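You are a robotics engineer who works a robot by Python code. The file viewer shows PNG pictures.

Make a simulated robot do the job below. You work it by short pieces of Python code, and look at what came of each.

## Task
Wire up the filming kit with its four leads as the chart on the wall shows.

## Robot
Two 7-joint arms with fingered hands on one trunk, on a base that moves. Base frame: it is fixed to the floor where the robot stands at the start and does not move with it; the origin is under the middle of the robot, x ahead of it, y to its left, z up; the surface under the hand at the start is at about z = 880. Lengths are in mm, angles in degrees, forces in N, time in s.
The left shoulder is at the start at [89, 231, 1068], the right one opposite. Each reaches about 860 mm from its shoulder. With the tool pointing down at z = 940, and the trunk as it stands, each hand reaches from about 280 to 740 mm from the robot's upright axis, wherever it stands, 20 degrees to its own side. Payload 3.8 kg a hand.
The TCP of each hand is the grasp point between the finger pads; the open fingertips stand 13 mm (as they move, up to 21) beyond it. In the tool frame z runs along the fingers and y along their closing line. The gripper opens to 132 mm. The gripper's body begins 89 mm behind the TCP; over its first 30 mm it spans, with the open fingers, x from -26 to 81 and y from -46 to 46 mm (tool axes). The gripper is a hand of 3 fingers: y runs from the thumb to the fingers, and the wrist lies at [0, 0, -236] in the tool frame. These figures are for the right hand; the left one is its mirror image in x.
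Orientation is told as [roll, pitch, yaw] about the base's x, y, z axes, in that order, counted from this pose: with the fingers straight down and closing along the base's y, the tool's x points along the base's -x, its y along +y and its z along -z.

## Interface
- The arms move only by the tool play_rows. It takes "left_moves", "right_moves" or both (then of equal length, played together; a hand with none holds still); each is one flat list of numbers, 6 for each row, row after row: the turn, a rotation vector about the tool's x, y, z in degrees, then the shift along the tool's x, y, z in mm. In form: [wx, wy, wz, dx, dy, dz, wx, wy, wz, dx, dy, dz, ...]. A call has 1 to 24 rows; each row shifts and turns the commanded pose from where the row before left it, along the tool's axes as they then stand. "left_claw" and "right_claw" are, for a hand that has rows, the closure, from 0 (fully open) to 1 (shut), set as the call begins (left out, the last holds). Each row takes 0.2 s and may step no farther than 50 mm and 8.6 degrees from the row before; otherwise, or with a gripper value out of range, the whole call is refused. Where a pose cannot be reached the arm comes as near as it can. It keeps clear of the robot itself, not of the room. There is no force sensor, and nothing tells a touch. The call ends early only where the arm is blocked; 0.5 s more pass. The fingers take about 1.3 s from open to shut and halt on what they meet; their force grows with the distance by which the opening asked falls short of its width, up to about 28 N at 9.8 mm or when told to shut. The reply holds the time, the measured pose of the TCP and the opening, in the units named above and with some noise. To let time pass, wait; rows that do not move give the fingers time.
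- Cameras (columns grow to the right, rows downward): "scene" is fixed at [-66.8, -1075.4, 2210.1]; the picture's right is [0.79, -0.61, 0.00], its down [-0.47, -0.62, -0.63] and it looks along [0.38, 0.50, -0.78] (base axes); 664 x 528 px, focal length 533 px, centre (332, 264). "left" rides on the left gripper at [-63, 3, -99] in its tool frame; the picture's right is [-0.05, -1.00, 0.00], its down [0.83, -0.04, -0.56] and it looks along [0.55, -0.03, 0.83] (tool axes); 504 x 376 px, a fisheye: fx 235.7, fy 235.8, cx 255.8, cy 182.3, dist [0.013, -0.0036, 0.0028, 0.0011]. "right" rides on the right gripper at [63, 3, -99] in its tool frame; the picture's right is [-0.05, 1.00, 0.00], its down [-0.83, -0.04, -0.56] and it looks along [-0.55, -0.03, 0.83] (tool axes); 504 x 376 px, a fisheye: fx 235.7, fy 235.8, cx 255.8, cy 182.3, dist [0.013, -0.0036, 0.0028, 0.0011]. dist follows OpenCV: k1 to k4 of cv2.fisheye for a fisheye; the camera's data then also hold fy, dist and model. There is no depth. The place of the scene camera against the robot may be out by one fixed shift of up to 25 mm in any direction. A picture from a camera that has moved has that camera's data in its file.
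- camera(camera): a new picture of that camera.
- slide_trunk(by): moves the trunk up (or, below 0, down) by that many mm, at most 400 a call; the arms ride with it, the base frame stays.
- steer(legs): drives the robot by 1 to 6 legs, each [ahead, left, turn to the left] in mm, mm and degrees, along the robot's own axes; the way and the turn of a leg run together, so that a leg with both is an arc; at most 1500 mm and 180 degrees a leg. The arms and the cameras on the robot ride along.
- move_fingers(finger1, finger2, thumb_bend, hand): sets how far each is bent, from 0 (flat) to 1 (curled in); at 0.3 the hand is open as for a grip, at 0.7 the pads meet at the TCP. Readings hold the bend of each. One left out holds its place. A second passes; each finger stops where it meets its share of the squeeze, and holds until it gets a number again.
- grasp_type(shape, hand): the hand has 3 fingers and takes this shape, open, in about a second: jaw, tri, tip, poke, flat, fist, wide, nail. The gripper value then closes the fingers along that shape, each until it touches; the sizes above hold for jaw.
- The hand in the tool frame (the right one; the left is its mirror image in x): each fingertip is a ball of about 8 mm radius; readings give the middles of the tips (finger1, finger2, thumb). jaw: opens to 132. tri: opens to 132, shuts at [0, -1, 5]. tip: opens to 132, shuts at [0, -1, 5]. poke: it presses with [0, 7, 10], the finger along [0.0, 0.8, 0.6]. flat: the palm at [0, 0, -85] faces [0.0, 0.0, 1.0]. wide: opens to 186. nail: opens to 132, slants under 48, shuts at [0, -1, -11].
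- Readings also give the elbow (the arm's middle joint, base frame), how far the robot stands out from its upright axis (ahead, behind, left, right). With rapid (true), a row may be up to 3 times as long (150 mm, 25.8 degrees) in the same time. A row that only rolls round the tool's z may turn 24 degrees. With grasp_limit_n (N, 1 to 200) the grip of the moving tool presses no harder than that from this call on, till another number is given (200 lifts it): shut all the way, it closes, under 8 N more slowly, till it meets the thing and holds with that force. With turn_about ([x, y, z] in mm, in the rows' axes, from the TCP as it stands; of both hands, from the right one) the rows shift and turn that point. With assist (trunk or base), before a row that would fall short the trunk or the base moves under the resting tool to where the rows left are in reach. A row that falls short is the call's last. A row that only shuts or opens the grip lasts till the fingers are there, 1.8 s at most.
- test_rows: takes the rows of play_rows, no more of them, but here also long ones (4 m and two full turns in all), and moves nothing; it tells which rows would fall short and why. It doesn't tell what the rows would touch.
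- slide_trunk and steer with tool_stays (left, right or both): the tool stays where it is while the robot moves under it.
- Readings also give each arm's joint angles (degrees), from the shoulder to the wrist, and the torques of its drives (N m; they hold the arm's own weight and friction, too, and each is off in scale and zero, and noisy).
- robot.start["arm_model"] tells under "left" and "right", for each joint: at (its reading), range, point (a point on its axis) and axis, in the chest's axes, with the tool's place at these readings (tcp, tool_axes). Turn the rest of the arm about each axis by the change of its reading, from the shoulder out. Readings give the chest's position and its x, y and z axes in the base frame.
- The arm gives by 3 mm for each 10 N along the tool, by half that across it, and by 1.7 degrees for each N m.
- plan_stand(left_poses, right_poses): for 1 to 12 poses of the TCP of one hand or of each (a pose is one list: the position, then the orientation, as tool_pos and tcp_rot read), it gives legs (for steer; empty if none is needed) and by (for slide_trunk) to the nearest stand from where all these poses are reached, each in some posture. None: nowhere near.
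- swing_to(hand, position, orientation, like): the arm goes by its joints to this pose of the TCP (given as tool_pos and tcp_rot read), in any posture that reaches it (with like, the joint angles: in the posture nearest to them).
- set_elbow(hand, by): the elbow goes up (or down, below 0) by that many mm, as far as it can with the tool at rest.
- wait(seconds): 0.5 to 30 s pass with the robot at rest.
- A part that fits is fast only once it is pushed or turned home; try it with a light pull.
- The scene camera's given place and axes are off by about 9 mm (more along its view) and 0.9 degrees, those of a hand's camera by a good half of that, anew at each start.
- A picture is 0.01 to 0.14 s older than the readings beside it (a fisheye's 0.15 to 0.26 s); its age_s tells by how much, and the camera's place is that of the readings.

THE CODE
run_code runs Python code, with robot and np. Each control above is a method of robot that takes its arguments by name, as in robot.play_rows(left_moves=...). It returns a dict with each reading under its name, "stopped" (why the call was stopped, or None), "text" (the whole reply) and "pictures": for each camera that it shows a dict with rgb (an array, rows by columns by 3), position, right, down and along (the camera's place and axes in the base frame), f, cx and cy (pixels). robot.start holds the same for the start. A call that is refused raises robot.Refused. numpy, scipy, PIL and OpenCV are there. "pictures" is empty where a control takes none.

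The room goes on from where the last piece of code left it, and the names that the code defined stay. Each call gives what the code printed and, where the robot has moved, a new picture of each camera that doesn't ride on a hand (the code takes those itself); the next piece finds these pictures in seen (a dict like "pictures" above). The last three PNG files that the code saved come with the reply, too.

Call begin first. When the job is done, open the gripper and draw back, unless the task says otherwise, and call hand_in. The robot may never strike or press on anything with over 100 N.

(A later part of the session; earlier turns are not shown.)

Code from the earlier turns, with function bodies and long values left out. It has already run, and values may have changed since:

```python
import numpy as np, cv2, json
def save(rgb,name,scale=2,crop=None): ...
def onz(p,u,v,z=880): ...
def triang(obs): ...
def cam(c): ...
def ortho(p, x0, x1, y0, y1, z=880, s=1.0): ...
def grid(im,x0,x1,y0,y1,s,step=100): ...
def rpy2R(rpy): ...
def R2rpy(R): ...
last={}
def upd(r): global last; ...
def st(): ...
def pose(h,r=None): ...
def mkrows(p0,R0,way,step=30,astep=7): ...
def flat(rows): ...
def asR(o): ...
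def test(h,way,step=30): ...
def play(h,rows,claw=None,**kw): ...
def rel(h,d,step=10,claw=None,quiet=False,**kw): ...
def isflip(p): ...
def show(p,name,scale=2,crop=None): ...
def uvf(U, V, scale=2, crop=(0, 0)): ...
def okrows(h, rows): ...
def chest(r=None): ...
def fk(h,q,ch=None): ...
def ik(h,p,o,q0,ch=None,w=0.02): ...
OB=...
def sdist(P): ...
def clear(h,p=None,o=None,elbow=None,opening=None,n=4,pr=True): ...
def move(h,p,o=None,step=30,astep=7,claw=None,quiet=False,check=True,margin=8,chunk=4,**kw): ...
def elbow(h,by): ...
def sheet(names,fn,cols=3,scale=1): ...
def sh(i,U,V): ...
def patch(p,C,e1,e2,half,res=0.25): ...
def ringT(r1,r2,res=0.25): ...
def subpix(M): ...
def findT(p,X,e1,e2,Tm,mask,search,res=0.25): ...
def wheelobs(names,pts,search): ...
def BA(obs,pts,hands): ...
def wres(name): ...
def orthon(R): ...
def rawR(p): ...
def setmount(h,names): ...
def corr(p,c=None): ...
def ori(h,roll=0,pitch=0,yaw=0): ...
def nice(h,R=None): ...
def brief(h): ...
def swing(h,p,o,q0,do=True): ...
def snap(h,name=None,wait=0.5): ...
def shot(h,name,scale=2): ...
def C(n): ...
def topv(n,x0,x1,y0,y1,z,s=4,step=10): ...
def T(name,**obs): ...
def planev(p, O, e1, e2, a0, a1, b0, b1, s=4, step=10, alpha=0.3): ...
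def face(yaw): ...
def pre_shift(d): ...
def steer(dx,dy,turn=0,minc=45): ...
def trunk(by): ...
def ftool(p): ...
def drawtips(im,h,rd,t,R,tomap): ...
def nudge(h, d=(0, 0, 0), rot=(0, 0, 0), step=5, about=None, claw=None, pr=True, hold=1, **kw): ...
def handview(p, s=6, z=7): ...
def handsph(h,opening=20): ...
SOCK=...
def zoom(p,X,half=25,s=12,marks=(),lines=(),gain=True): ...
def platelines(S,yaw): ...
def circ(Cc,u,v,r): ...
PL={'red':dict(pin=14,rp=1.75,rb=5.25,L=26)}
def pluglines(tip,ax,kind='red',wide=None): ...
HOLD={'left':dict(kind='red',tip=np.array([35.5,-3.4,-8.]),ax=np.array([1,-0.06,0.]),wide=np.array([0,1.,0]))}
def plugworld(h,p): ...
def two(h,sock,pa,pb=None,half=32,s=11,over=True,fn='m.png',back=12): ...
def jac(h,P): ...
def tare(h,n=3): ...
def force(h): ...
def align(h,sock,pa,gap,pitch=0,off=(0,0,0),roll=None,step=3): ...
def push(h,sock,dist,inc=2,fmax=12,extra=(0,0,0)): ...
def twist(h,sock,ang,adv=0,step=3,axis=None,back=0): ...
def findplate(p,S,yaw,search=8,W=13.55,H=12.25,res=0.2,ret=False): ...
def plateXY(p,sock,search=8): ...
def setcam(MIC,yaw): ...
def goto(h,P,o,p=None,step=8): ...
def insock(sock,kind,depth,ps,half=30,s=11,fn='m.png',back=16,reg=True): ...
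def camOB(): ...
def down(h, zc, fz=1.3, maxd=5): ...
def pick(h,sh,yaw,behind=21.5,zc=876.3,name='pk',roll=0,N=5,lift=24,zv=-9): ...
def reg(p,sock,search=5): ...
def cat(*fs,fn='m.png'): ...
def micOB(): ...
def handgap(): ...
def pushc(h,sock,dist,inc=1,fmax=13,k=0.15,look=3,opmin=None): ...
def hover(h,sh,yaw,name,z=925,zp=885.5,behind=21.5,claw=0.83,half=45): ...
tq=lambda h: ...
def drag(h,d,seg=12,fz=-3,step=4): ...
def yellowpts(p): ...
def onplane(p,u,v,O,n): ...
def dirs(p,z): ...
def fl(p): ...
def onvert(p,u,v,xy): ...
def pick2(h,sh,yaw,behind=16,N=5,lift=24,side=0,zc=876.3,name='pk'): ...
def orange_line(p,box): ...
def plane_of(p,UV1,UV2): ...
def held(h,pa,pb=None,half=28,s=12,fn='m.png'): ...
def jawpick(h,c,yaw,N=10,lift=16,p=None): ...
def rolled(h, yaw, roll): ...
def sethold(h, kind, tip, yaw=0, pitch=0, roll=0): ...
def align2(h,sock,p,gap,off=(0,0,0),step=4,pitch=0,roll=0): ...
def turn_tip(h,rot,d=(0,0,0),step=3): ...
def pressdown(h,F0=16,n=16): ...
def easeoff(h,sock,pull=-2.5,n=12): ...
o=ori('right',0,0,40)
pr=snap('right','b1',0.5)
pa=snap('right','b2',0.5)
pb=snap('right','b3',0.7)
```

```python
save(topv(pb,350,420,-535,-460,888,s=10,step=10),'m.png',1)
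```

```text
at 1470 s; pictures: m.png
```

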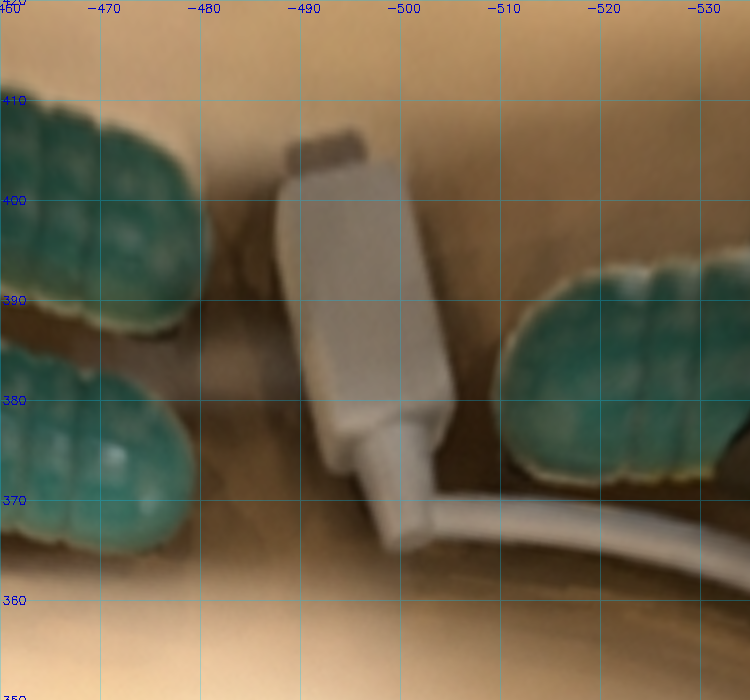

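```python
import inspect
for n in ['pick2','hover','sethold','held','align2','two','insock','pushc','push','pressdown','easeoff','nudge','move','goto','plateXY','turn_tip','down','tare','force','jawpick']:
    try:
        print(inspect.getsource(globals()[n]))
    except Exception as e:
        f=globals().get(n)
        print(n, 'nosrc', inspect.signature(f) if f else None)
print(PL); print(SOCK); print(HOLD)
```

```text
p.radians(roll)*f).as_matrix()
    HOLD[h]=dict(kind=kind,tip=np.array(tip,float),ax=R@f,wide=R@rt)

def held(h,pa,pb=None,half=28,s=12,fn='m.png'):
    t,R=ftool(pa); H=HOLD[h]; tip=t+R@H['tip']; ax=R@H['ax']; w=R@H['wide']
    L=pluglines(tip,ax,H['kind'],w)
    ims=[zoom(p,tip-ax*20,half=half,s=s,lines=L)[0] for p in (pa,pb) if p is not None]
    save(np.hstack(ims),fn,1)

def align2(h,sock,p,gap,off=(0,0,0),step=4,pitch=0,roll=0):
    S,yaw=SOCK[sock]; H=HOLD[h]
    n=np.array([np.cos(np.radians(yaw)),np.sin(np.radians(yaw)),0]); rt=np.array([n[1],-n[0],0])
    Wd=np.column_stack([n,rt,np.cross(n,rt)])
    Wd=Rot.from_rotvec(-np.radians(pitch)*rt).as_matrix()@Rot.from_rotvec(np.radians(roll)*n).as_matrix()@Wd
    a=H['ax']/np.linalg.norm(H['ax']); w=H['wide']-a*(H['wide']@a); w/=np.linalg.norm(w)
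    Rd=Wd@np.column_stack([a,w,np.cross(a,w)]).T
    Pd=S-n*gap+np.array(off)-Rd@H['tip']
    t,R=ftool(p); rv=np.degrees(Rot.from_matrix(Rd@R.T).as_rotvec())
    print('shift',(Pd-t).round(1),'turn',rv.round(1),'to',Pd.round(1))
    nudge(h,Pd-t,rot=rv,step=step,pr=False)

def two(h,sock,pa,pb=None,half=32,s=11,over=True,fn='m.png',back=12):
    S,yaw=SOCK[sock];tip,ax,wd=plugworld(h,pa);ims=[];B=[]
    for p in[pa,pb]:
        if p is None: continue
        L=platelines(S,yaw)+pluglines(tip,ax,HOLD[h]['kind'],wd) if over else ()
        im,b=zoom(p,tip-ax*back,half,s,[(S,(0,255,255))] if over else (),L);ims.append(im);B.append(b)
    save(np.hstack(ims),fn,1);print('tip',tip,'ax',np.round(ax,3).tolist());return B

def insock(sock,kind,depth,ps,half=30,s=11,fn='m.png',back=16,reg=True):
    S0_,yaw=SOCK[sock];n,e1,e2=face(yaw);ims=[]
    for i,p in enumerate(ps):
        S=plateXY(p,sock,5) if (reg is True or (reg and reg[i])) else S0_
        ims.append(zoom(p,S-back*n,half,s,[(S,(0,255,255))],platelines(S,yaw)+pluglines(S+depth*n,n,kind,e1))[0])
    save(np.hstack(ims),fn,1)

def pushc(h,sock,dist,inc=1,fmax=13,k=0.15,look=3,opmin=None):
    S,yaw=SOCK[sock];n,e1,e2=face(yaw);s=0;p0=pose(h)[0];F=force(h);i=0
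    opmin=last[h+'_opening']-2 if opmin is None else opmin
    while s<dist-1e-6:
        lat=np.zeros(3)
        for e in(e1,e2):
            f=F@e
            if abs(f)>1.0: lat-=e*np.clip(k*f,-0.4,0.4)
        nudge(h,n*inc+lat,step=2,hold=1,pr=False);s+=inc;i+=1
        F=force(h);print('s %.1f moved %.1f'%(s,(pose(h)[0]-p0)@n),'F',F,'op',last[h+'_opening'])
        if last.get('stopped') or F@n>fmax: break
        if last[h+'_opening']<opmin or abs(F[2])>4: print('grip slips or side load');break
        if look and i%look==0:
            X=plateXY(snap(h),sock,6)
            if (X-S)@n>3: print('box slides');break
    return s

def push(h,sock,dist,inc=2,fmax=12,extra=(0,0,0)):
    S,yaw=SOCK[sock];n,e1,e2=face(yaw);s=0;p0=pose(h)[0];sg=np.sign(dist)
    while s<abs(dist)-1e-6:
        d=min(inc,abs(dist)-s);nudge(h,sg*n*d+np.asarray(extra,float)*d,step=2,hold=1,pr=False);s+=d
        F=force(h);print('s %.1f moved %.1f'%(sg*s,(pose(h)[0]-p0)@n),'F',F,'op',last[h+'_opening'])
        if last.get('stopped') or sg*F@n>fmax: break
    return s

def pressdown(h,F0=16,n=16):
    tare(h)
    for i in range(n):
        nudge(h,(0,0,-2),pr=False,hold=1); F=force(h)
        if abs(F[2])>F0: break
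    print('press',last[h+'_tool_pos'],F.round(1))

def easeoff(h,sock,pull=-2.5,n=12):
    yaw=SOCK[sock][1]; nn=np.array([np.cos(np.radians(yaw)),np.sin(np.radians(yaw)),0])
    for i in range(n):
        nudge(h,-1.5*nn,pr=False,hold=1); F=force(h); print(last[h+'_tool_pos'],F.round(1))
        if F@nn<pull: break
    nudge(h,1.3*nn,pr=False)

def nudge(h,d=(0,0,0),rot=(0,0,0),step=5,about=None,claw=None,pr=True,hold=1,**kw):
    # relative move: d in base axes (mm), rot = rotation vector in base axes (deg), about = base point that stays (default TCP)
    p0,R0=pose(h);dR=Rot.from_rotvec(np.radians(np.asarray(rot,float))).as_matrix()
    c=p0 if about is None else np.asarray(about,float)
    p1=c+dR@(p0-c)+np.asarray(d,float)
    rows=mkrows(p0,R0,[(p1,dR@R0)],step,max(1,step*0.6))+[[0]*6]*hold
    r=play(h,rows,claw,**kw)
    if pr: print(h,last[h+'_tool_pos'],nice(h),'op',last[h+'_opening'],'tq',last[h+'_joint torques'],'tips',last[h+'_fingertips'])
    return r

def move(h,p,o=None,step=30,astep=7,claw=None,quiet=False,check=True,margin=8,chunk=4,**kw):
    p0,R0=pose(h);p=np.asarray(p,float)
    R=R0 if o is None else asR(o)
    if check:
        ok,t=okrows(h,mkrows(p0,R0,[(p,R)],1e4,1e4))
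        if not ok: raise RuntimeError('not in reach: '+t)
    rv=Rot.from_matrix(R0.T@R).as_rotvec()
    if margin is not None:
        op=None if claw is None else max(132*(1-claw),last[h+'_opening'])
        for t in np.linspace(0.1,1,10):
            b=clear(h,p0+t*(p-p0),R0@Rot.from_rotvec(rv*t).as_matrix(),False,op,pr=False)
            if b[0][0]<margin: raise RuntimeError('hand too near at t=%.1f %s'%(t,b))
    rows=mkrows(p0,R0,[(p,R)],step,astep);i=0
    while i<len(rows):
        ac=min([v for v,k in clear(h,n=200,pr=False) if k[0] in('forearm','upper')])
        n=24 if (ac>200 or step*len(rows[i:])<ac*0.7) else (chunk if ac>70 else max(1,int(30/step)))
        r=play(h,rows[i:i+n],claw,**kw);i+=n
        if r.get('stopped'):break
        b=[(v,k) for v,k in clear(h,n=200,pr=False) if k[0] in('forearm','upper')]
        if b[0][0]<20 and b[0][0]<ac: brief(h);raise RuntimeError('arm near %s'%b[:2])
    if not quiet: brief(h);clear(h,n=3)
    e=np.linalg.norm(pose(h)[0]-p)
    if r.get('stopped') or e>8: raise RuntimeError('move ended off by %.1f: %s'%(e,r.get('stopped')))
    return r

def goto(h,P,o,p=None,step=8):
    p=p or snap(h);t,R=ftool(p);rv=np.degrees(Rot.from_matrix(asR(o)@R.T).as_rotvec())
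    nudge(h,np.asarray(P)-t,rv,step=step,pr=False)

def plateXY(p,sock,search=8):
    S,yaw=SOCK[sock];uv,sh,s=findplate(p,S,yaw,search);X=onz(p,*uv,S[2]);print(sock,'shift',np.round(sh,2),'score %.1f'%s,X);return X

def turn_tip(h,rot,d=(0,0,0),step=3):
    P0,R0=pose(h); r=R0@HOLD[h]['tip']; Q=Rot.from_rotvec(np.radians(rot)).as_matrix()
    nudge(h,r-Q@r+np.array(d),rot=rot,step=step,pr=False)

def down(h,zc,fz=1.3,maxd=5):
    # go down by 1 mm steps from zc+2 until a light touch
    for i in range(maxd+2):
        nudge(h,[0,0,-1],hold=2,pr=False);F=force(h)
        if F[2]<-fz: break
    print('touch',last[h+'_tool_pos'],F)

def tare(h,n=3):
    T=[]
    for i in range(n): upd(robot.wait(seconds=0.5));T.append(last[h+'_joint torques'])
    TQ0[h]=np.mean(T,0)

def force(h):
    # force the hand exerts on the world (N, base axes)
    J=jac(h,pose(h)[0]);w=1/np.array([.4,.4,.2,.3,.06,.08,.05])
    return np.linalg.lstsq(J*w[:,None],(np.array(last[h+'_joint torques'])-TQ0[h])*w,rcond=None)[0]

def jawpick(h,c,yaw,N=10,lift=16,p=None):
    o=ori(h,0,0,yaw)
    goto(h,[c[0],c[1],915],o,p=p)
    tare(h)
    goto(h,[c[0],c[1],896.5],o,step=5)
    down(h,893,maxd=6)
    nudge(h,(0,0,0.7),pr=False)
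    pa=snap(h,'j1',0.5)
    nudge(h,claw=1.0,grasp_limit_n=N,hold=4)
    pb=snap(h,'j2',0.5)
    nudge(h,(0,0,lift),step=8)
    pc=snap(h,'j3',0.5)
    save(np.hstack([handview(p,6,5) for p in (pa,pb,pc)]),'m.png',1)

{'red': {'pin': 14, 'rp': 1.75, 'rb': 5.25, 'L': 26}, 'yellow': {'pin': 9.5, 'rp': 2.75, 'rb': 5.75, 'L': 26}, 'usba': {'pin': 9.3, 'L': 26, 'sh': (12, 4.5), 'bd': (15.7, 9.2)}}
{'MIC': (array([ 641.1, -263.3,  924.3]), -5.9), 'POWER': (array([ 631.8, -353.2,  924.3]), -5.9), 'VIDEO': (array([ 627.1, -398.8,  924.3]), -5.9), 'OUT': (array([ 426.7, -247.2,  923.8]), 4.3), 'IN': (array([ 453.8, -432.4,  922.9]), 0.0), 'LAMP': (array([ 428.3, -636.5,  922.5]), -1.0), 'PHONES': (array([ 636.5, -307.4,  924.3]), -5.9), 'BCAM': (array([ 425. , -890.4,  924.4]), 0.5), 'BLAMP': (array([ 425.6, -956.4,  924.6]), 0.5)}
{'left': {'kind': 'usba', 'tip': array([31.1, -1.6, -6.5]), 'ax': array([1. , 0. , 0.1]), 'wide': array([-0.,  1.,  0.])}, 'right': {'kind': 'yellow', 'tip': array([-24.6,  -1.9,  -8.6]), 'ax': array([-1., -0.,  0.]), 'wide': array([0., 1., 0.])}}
at 1470 s; pictures: none, as the robot has not moved
```

```python
pr=snap('right','r0'); pl=snap('left','l0'); ps=snap('scene','s0')
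save(pr['rgb'],'a.png',2); save(ps['rgb'],'b.png',2); save(topv(pr,340,460,-600,-440,888,6,20),'c.png',1)
brief('right'); brief('left')
```

```text
Traceback (most recent call last):
  File "code210", line 1, in <module>
    pr=snap('right','r0'); pl=snap('left','l0'); ps=snap('scene','s0')
                                                    ~~~~^^^^^^^^^^^^^^
  File "code25", line 4, in snap
    p=cam(h); p['tool']=pose(h); p['hand']=h; p['rd']={k:v for k,v in last.items() if k not in('pictures','text')}
                        ~~~~^^^
  File "code4", line 6, in pose
    return np.array(r[h+'_tool_pos'],float), rpy2R(r[h+'_tcp_rot'])
                    ~^^^^^^^^^^^^^^^
KeyError: 'scene_tool_pos'
at 1472 s; pictures: scene
```

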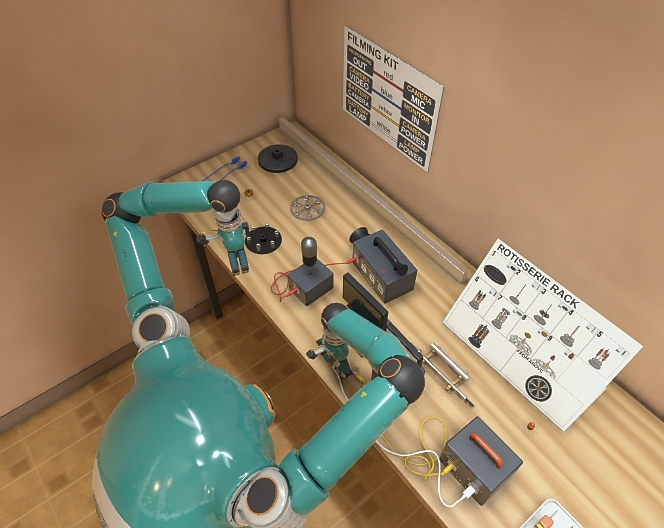

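```python
save(pr['rgb'],'a.png',2); save(topv(pr,340,460,-600,-440,888,6,10),'c.png',1); save(pl['rgb'],'b.png',2)
brief('right'); brief('left')
```

```text
right pos [381.7, -495.2, 878.4] ori [-0.   0.1 -4.6] open 28.7 q [127.4, 30.6, -105.2, 98.6, 108.5, -61.0, 1.0] elb [336.8, -757.9, 1246.5] t 1471.7
left pos [277.1, -218.5, 1129.5] ori [  0.1   0.  -19.6] open 25.3 q [125.5, 104.4, -68.8, 124.5, 125.7, -107.5, -55.9] elb [89.6, -8.6, 1262.0] t 1471.7
at 1472 s; pictures: a.png, c.png, b.png
```

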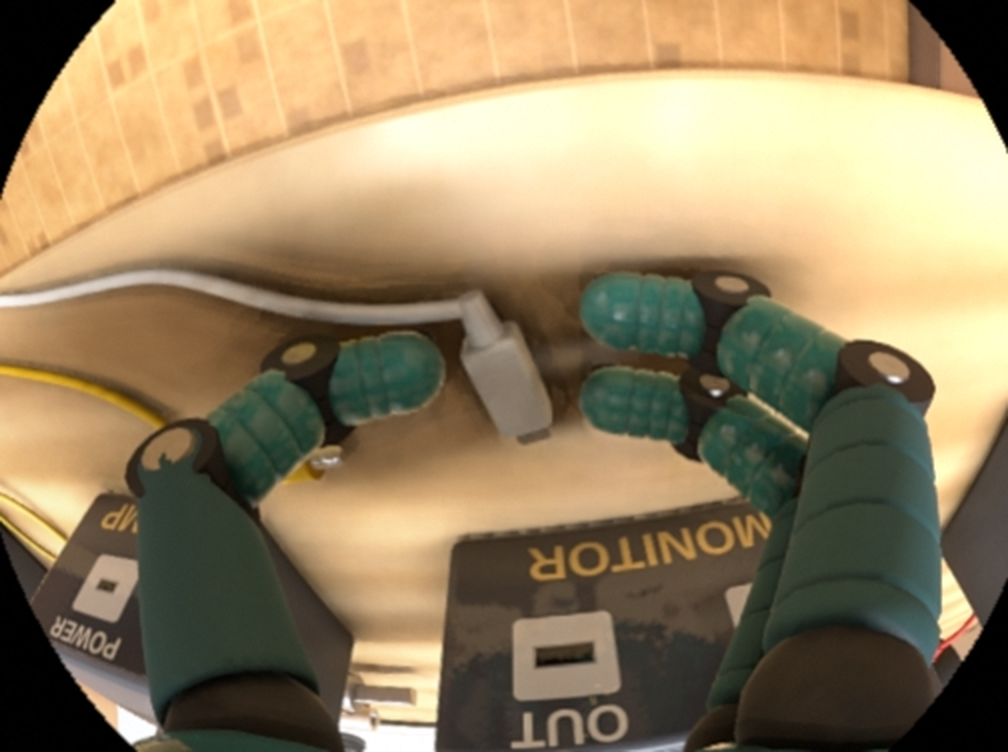

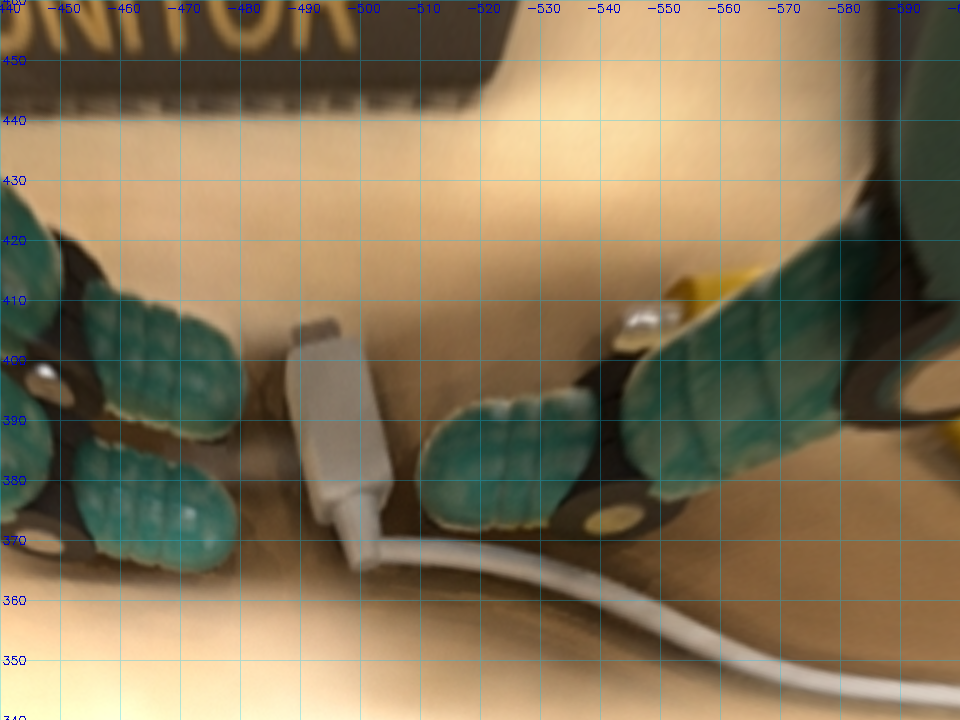

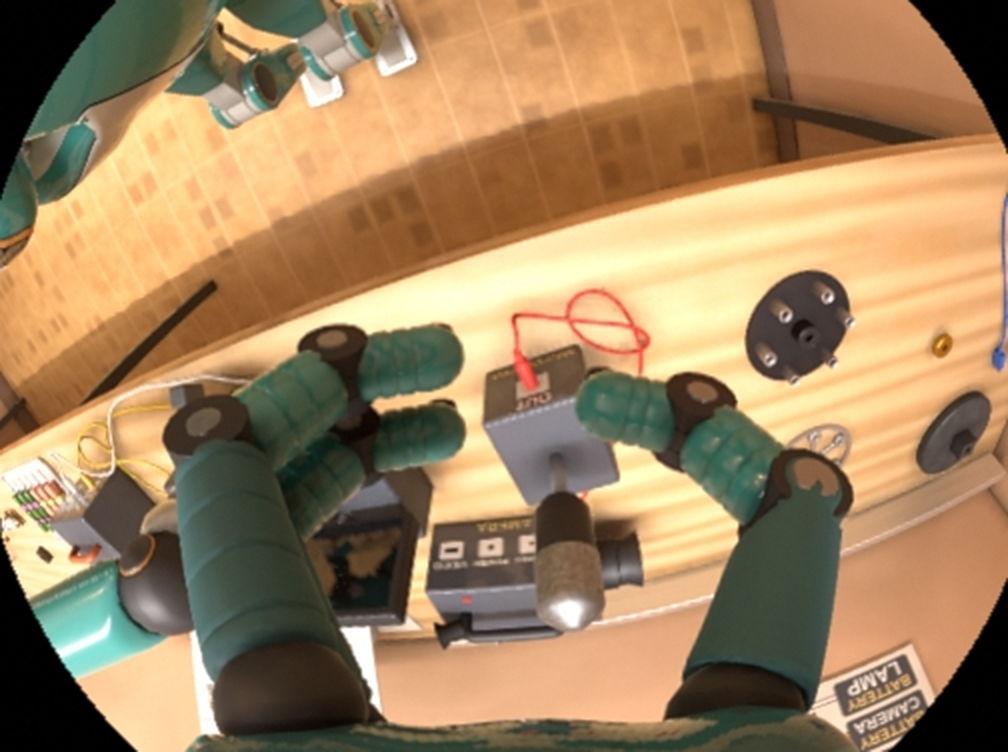

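```python
PL['usbc']={'pin':6.5,'L':25,'sh':(8.4,2.6),'bd':(13,8)}
nudge('right',(0,0,20),step=8,pr=False)
pc=pick2('right',(402.8,-493.3),13,behind=21,N=6,lift=10)
brief('right')
```

```text
clear [(42, ('fing', 'lampbase')), (55, ('fing', 'monbase')), (56, ('tip', 'monbase'))]
 clear [(40, ('fing', 'lampbase')), (45, ('hbox', 'monbase')), (51, ('body', 'monbase'))]
touch [382.5, -498.0, 876.6] [-0.3 -0.5 -1.9]
right [381.9, -499.2, 876.8] [ 0.1  0.2 12.8] op 7.5 tq [15.3, 5.3, 5.17, -0.86, 0.0, -0.04, 0.05] tips [[12.3, 9.0, -10.6], [-11.9, 10.1, -9.9], [-0.3, -14.9, -12.8]]
right [382.0, -498.8, 886.0] [ 0.1  0.2 12.8] op 6.7 tq [14.99, 4.53, 5.69, -1.5, -0.02, 0.0, 0.04] tips [[12.3, 9.0, -10.6], [-11.9, 10.1, -9.9], [-0.3, -14.9, -12.8]]
right pos [382.0, -498.7, 885.8] ori [ 0.1  0.2 12.8] open 6.7 q [126.8, 31.9, -103.3, 99.1, 108.0, -62.9, -16.5] elb [339.1, -767.7, 1251.2] t 1482.8
at 1483 s; pictures: scene, m.png
```

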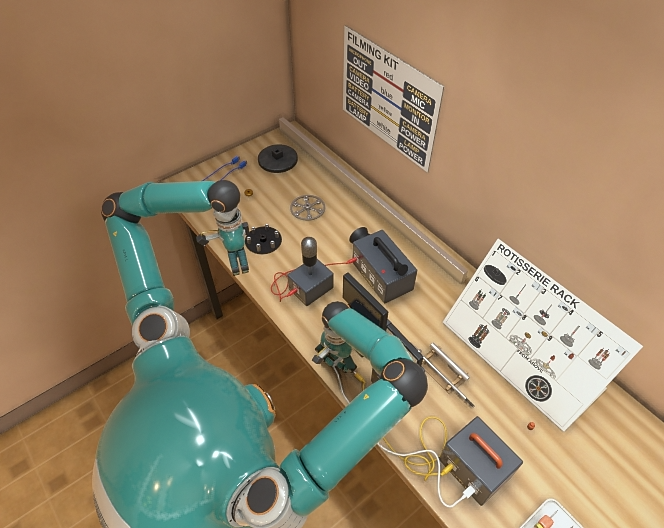

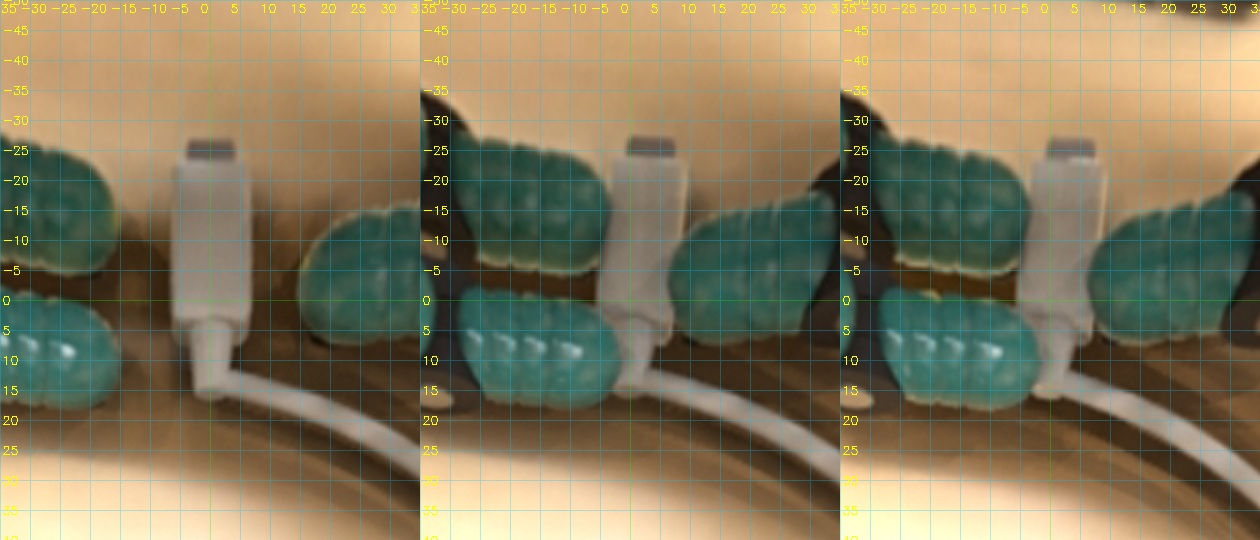

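```python
nudge('right',(0,0,45),step=8)
pa=snap('right','r1',0.5)
save(np.hstack([handview(pc,6,-8.5),handview(pa,6,-8.5)]),'m.png',1)
for P,o in [((370,-380,960),(0,-40,-88)),((360,-400,950),(0,-40,-88)),((350,-400,960),(0,-45,-80))]:
    print(P,o,clear('left',P,ori('left',*o),False,25,pr=False))
```

```text
right [382.2, -499.0, 932.5] [ 0.1  0.2 12.8] op 6.8 tq [15.39, 5.65, 5.78, -1.28, 0.05, -0.07, 0.12] tips [[12.3, 9.0, -10.6], [-11.9, 10.1, -9.9], [-0.3, -14.9, -12.8]]
(370, -380, 960) (0, -40, -88) [(48, ('fing', 'monbase')), (53, ('tip', 'monbase')), (56, ('body', 'mic')), (61, ('fing', 'micbase'))]
(360, -400, 950) (0, -40, -88) [(45, ('fing', 'monbase')), (54, ('tip', 'monbase')), (66, ('wrist', 'mic')), (72, ('body', 'mic'))]
(350, -400, 960) (0, -45, -80) [(62, ('fing', 'monbase')), (68, ('tip', 'monbase')), (73, ('fing', 'micbase')), (90, ('body', 'micbase'))]
at 1485 s; pictures: scene, m.png
```

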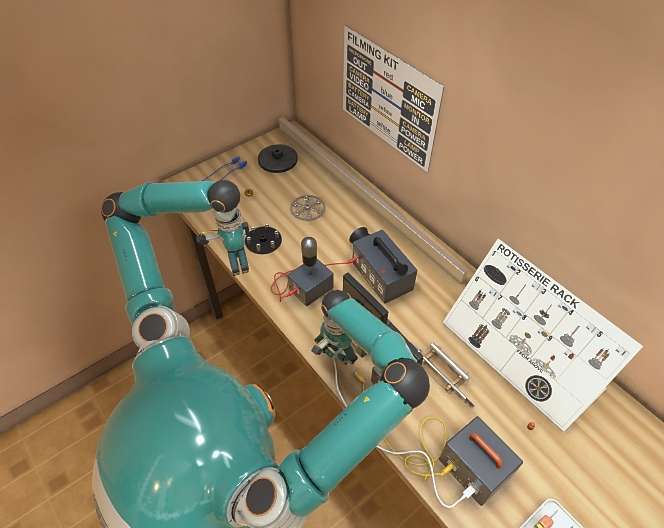

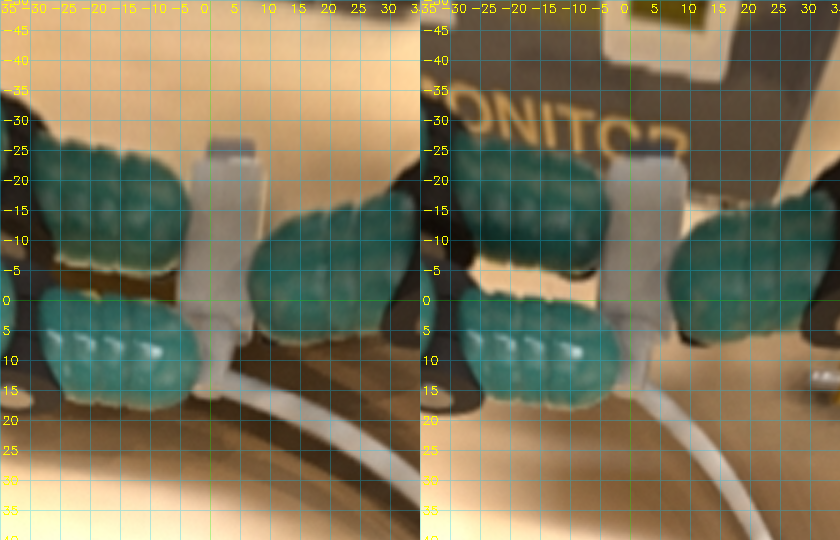

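```python
for P,o in [((365,-380,960),(0,-40,-88)),((370,-500,960),(0,-40,-88)),((370,-500,960),(0,-25,-88)),((350,-500,960),(0,-40,-70))]:
    print(P,o,test('left',[((300,-300,1080),ori('left',0,-20,-50)),(P,ori('left',*o))])[:600]);print()
```

```text
(365, -380, 960) (0, -40, -88) every row is in reach
left fingertips at the last pose, as now bent (base frame): [[341.0, -365.0, 961.0], [343.0, -383.0, 976.0], [385.0, -372.0, 969.0]]

(370, -500, 960) (0, -40, -88) every row is in reach
left fingertips at the last pose, as now bent (base frame): [[346.0, -485.0, 961.0], [347.0, -503.0, 976.0], [390.0, -492.0, 969.0]]

(370, -500, 960) (0, -25, -88) every row is in reach
left fingertips at the last pose, as now bent (base frame): [[346.0, -486.0, 965.0], [348.0, -507.0, 975.0], [390.0, -495.0, 971.0]]

(350, -500, 960) (0, -40, -70) every row is in reach
left fingertips at the last pose, as now bent (base frame): [[322.0, -493.0, 961.0], [329.0, -510.0, 976.0], [366.0, -486.0, 969.0]]
at 1485 s; pictures: scene
```

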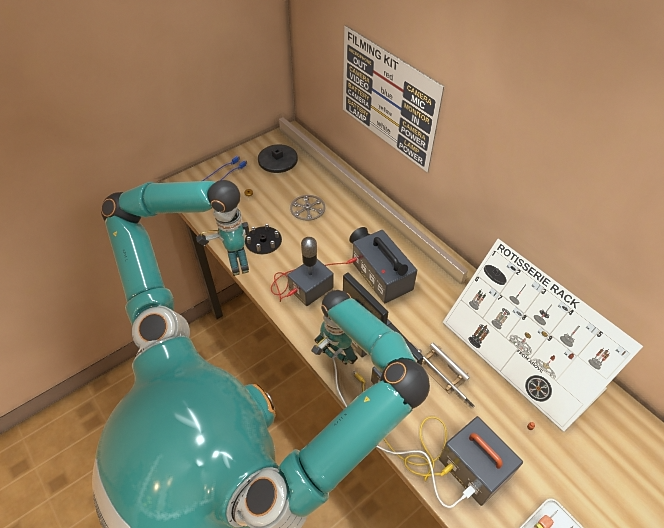

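```python
print(clear('right',(407,-636,928),ori('right',0,0,4),False,7,pr=False))
print({k:v for k,v in OB.items() if 'lamp' in k or 'panel' in k})
move('right',(383,-565,945),ori('right',0,0,8),step=12)
pb=snap('right','r2',0.5)
move('right',(385,-634,940),ori('right',0,0,4),step=12)
pc=snap('right','r3',0.5)
save(np.hstack([handview(p,6,-8.5) for p in (pa,pb,pc)]),'m.png',1); save(pc['rgb'],'a.png',2)
```

```text
[(1, ('hbox', 'lamppanel')), (2, ('tip', 'lampbase')), (3, ('fing', 'lampbase')), (21, ('body', 'lamppanel'))]
{'lampbase': ([482, -637, 916], [54, 44, 36], -1), 'lamppanel': ([483, -640, 1045], [24, 62, 50], 0)}
right pos [383.8, -563.6, 944.0] ori [-0.2 -0.2  8.5] open 6.8 q [130.2, 45.6, -101.5, 108.4, 110.3, -67.4, -16.0] elb [317.2, -834.1, 1283.0] t 1487.1
 clear [(30, ('hbox', 'lamppanel')), (33, ('fing', 'lampbase')), (34, ('tip', 'lampbase'))]
right pos [383.8, -634.5, 940.2] ori [ 0.3 -0.1  3.6] open 6.8 q [128.8, 57.4, -104.3, 115.4, 108.0, -66.7, -16.4] elb [295.2, -900.2, 1285.5] t 1490.2
 clear [(24, ('hbox', 'lamppanel')), (25, ('tip', 'lampbase')), (27, ('fing', 'lampbase'))]
at 1491 s; pictures: scene, m.png, a.png
```

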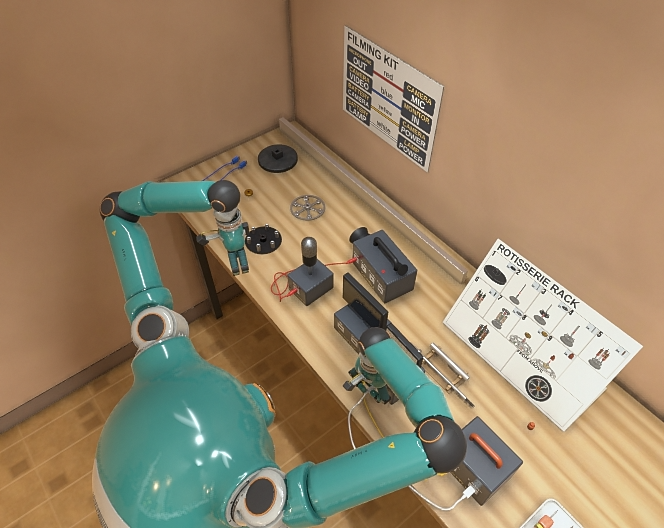

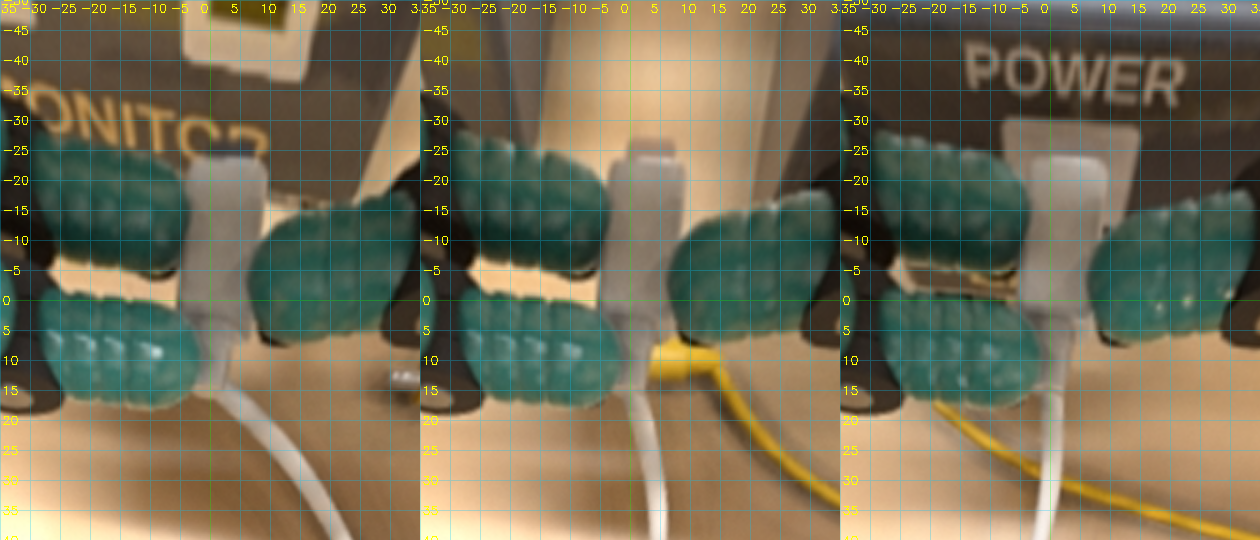

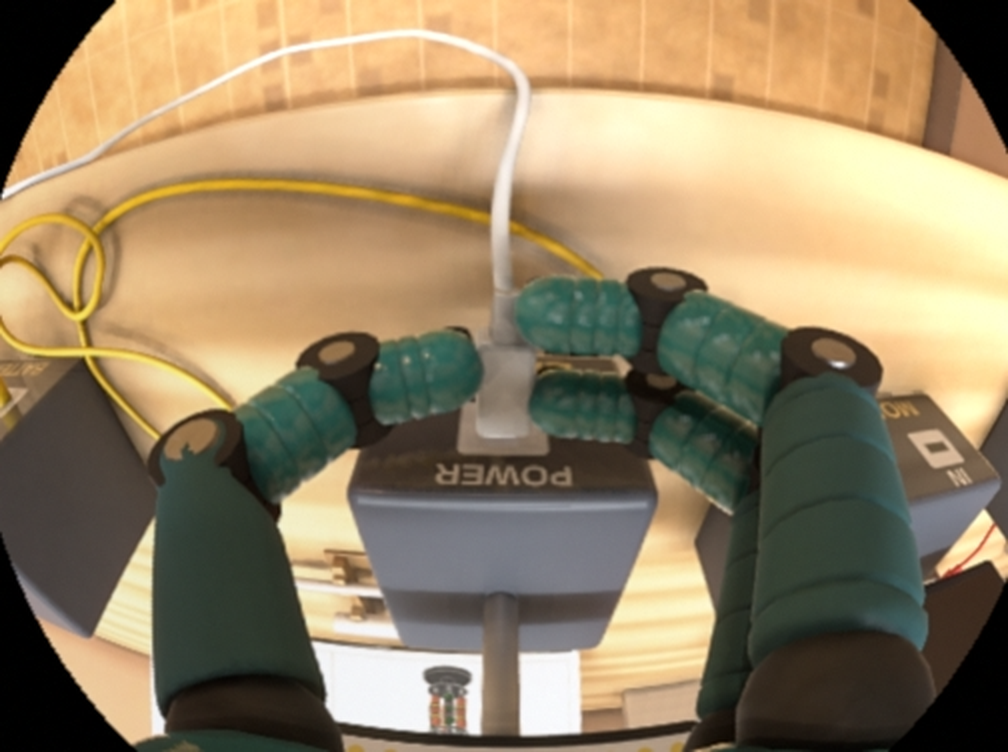

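```python
move('left',(300,-300,1080),ori('left',0,-20,-50),step=30); handgap()
move('left',(365,-440,980),ori('left',0,-40,-88),step=25); handgap()
pl=snap('left','l1',0.6); save(pl['rgb'],'a.png',2)
```

```text
left pos [299.5, -299.7, 1080.8] ori [  0.  -19.9 -50.1] open 25.3 q [119.7, 108.5, -71.3, 138.3, 119.9, -76.5, -81.8] elb [73.5, 0.0, 1255.6] t 1492.4
 clear [(120, ('fing', 'mic')), (130, ('tip', 'mic')), (165, ('body', 'mic'))]
hand gap 271
left pos [363.1, -440.7, 980.1] ori [ -0.2 -40.  -87.7] open 25.3 q [98.7, 83.6, -77.9, 125.9, 118.8, -45.4, -125.0] elb [201.6, -36.3, 1204.8] t 1494.5
 clear [(57, ('fing', 'monbase')), (62, ('tip', 'monbase')), (70, ('fing', 'screen'))]
hand gap 124
at 1495 s; pictures: scene, a.png
```

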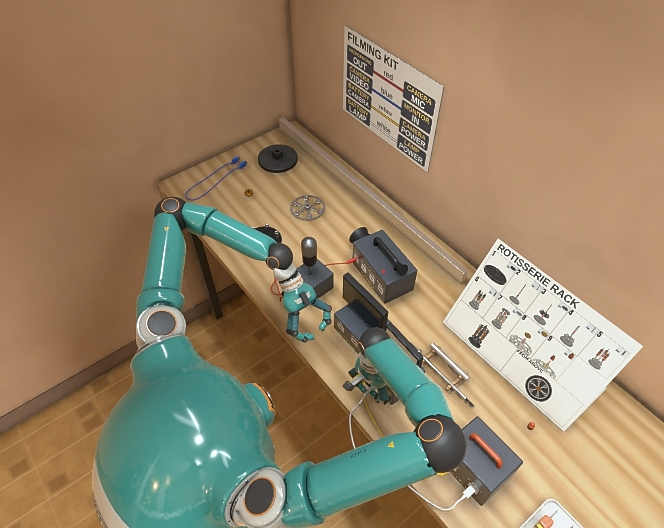

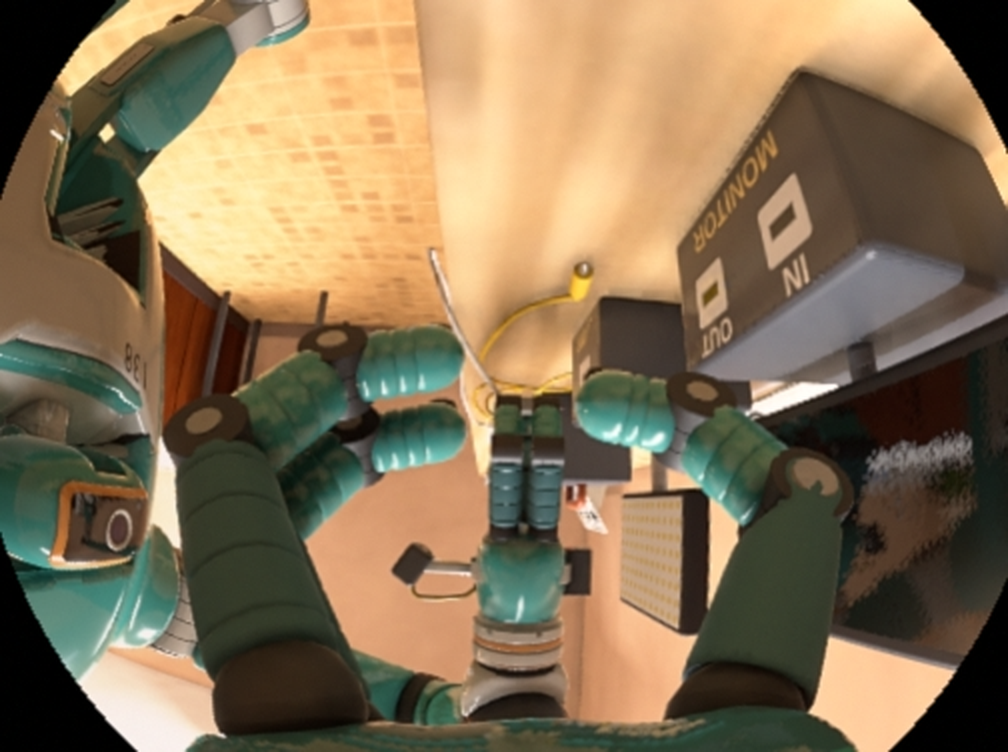

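```python
nudge('left',claw=0.45,grasp_limit_n=200,hold=5,pr=False)
move('left',(385,-510,975),ori('left',0,-38,-88),step=15); handgap()
pl=snap('left','l2',0.6); pr=snap('right','r4')
save(pl['rgb'][::-1,::-1].copy(),'a.png',2)
sethold('right','usbc',(-27.5,-3.6,-7.4),yaw=-4.5)
held('right',pr,pl,half=35,s=9)
```

```text
left pos [385.8, -511.2, 974.1] ori [  0.  -38.  -88.4] open 72.9 q [106.4, 69.9, -82.2, 120.3, 111.1, -44.3, -112.7] elb [265.0, -89.5, 1205.1] t 1499.1
 clear [(23, ('tip', 'monbase')), (25, ('fing', 'monbase')), (42, ('fing', 'screen'))]
hand gap 47
at 1500 s; pictures: scene, a.png, m.png
```

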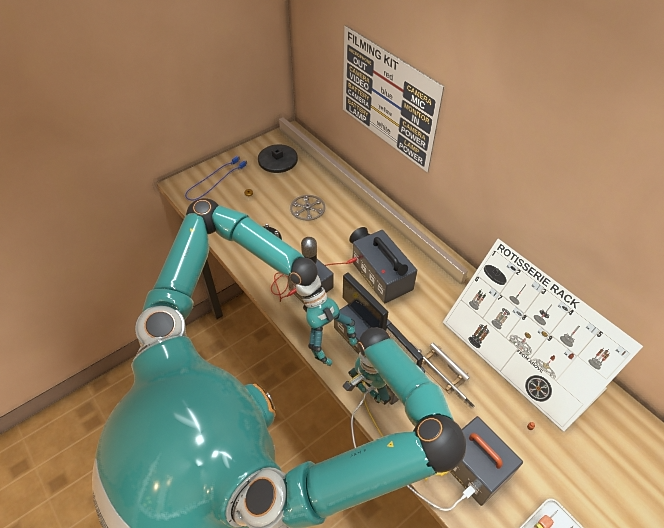

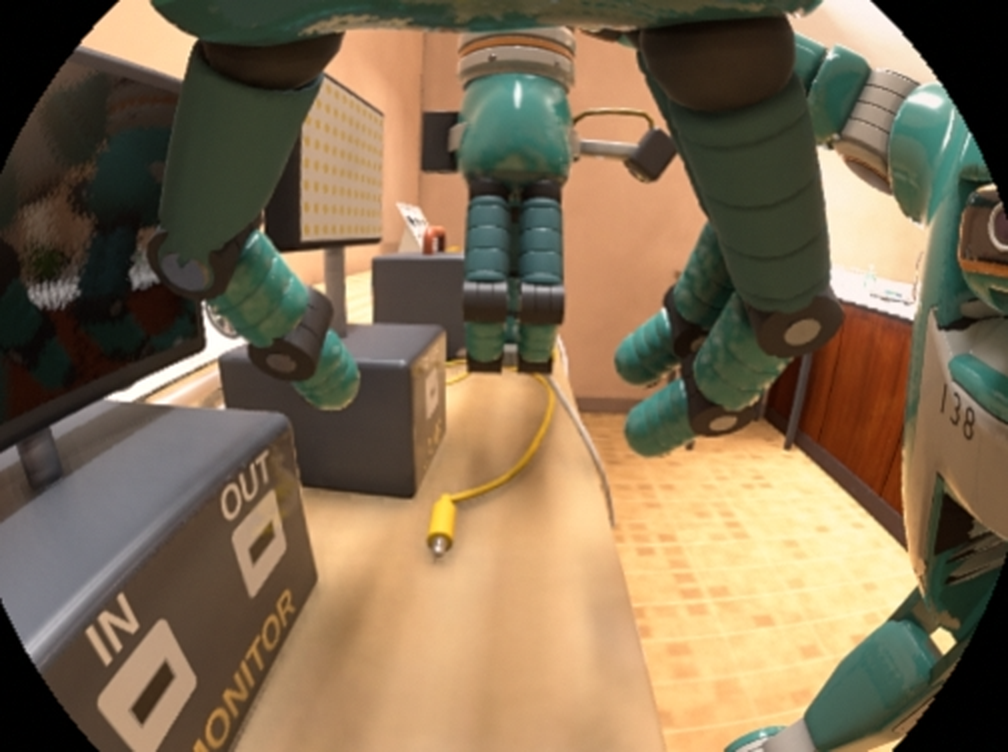

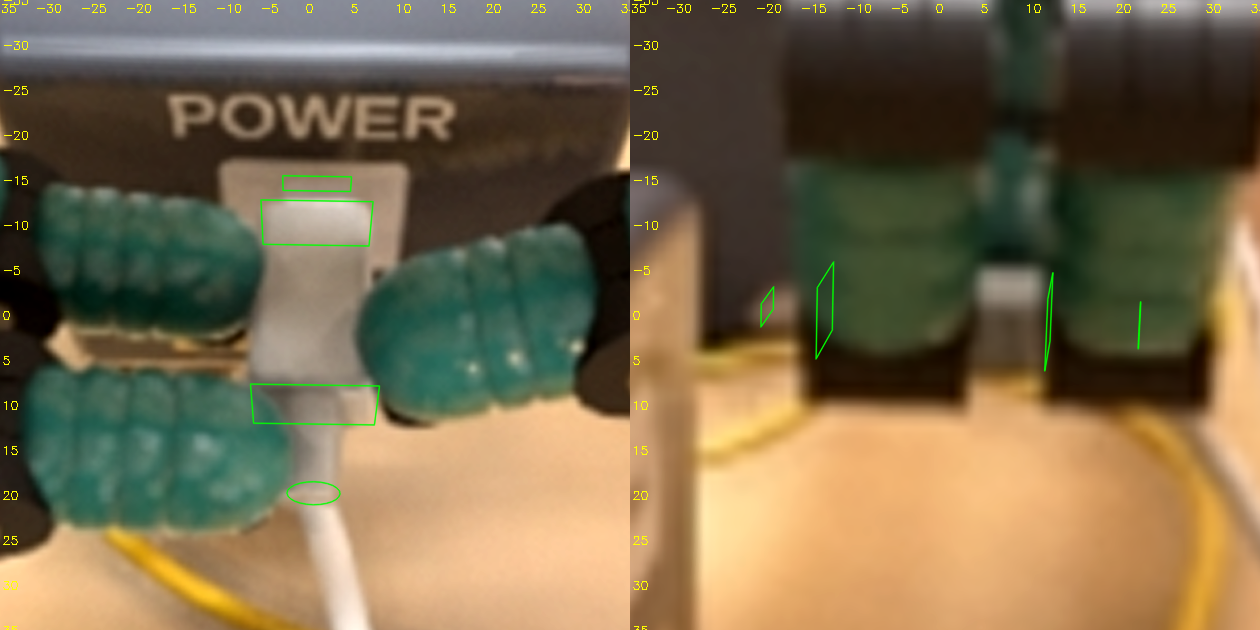

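```python
align2('right','LAMP',pr,gap=14)
move('left',(397,-505,975),ori('left',0,-38,-100),step=10); handgap()
pl=snap('left','l3',0.6); pr=snap('right','r5')
X=plateXY(pr,'LAMP',6)
two('right','LAMP',pr,pl,half=30,s=11,back=2)
save(pl['rgb'][::-1,::-1].copy(),'a.png',2)
```

```text
shift [  3.2  -0.3 -26.3] turn [-0.2  0.  -0.1] to [ 386.6 -634.3  915.1]
left pos [397.2, -505.4, 975.0] ori [  -0.3  -38.  -100.1] open 72.9 q [103.4, 66.5, -78.5, 110.6, 122.2, -53.7, -134.0] elb [277.4, -101.0, 1190.7] t 1502.7
 clear [(16, ('tip', 'monbase')), (24, ('fing', 'monbase')), (26, ('fing', 'screen'))]
hand gap 60
LAMP shift [-0.3  0.4] score 5.0 [ 427.9 -636.2  922.5]
tip [ 415.  -636.   921.1] ax [1.0, -0.016, 0.006]
at 1504 s; pictures: scene, m.png, a.png
```

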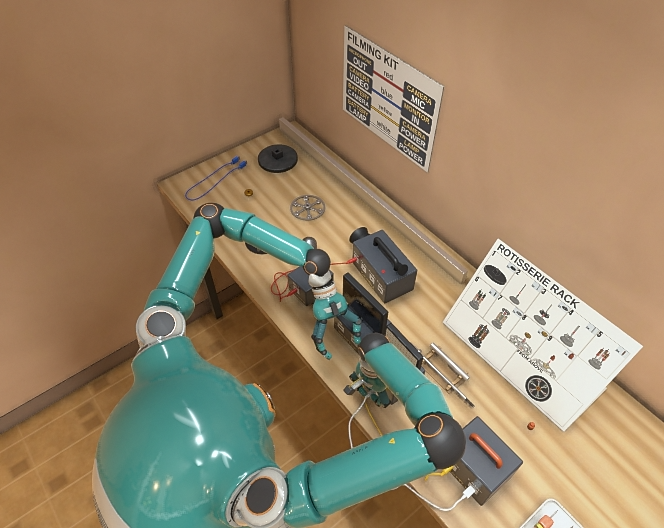

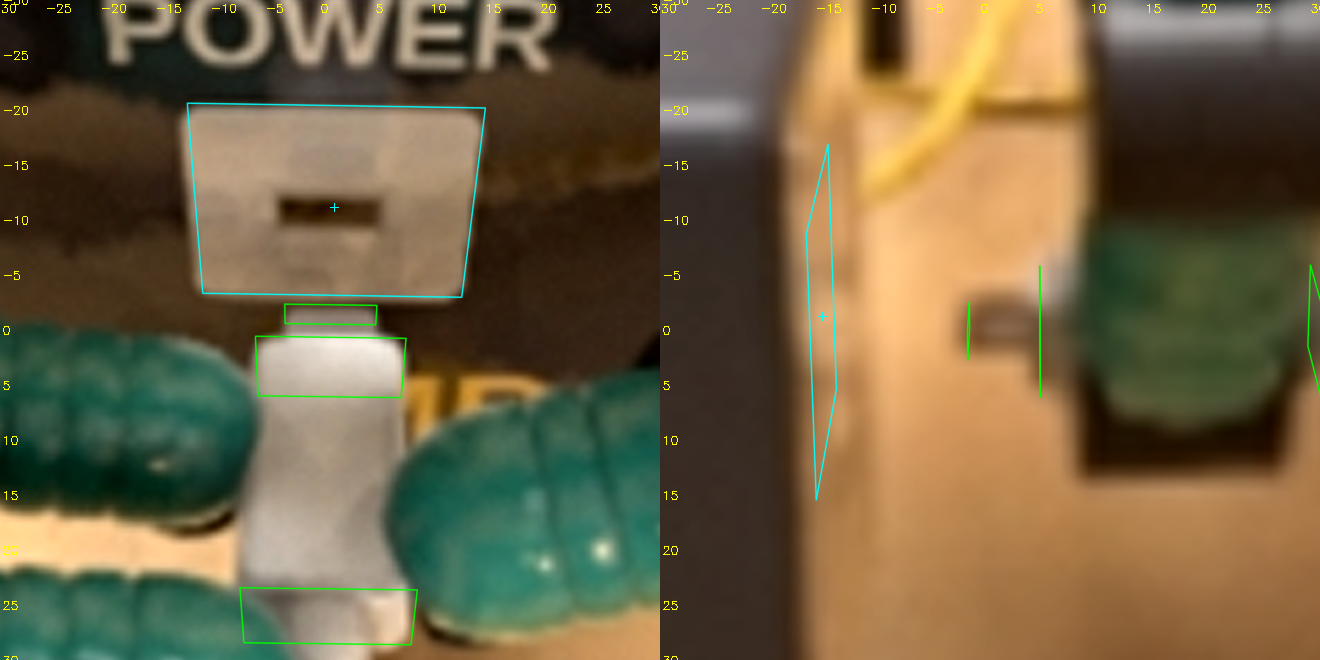

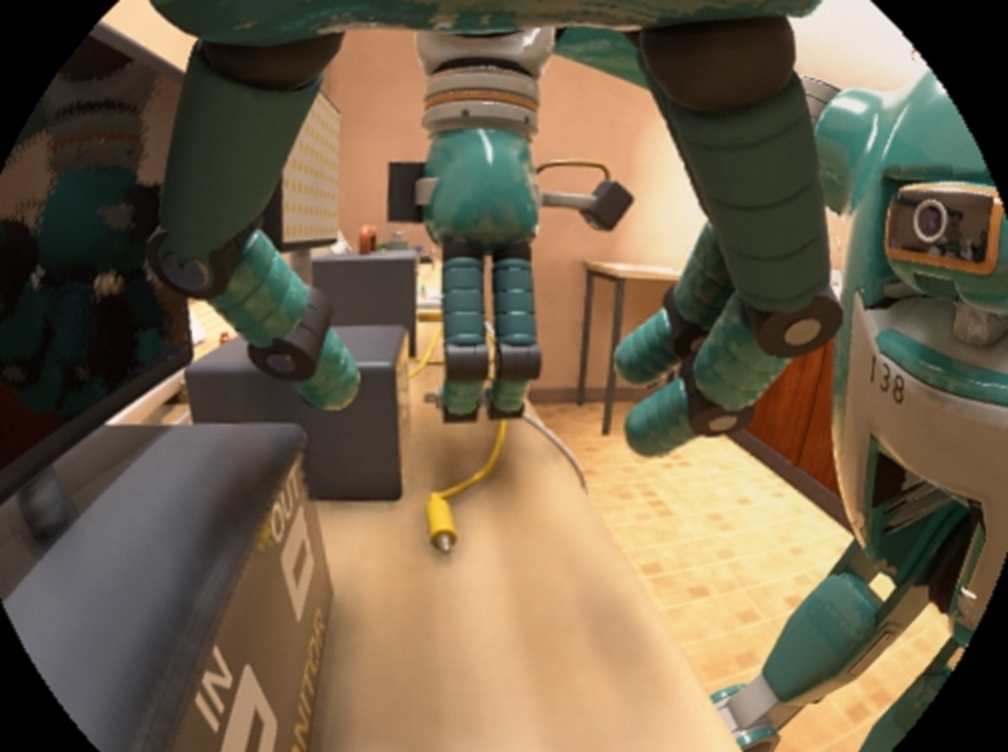

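```python
SOCK['LAMP']=(np.array([428.0,-636.2,922.5]),-1.0)
S,yaw=SOCK['LAMP']
i1=zoom(C('l2'),S,half=22,s=12,marks=[(S,(0,255,255))],lines=platelines(S,yaw))[0]
i2=zoom(C('l2'),S,half=22,s=12)[0]
save(np.hstack([i1,i2]),'a.png',1)
align2('right','LAMP',pr,gap=4)
pl=snap('left','l4',0.8); pr=snap('right','r6')
two('right','LAMP',pr,pl,half=22,s=14,back=0)
two('right','LAMP',pr,pl,half=22,s=14,back=0,over=False,fn='b.png')
```

```text
shift [ 8.9 -0.   1.6] turn [ 0.1  0.4 -0.1] to [ 396.3 -634.2  915.1]
tip [ 425.  -636.2  923.6] ax [1.0, -0.014, -0.005]
tip [ 425.  -636.2  923.6] ax [1.0, -0.014, -0.005]
at 1506 s; pictures: scene, a.png, m.png, b.png
```

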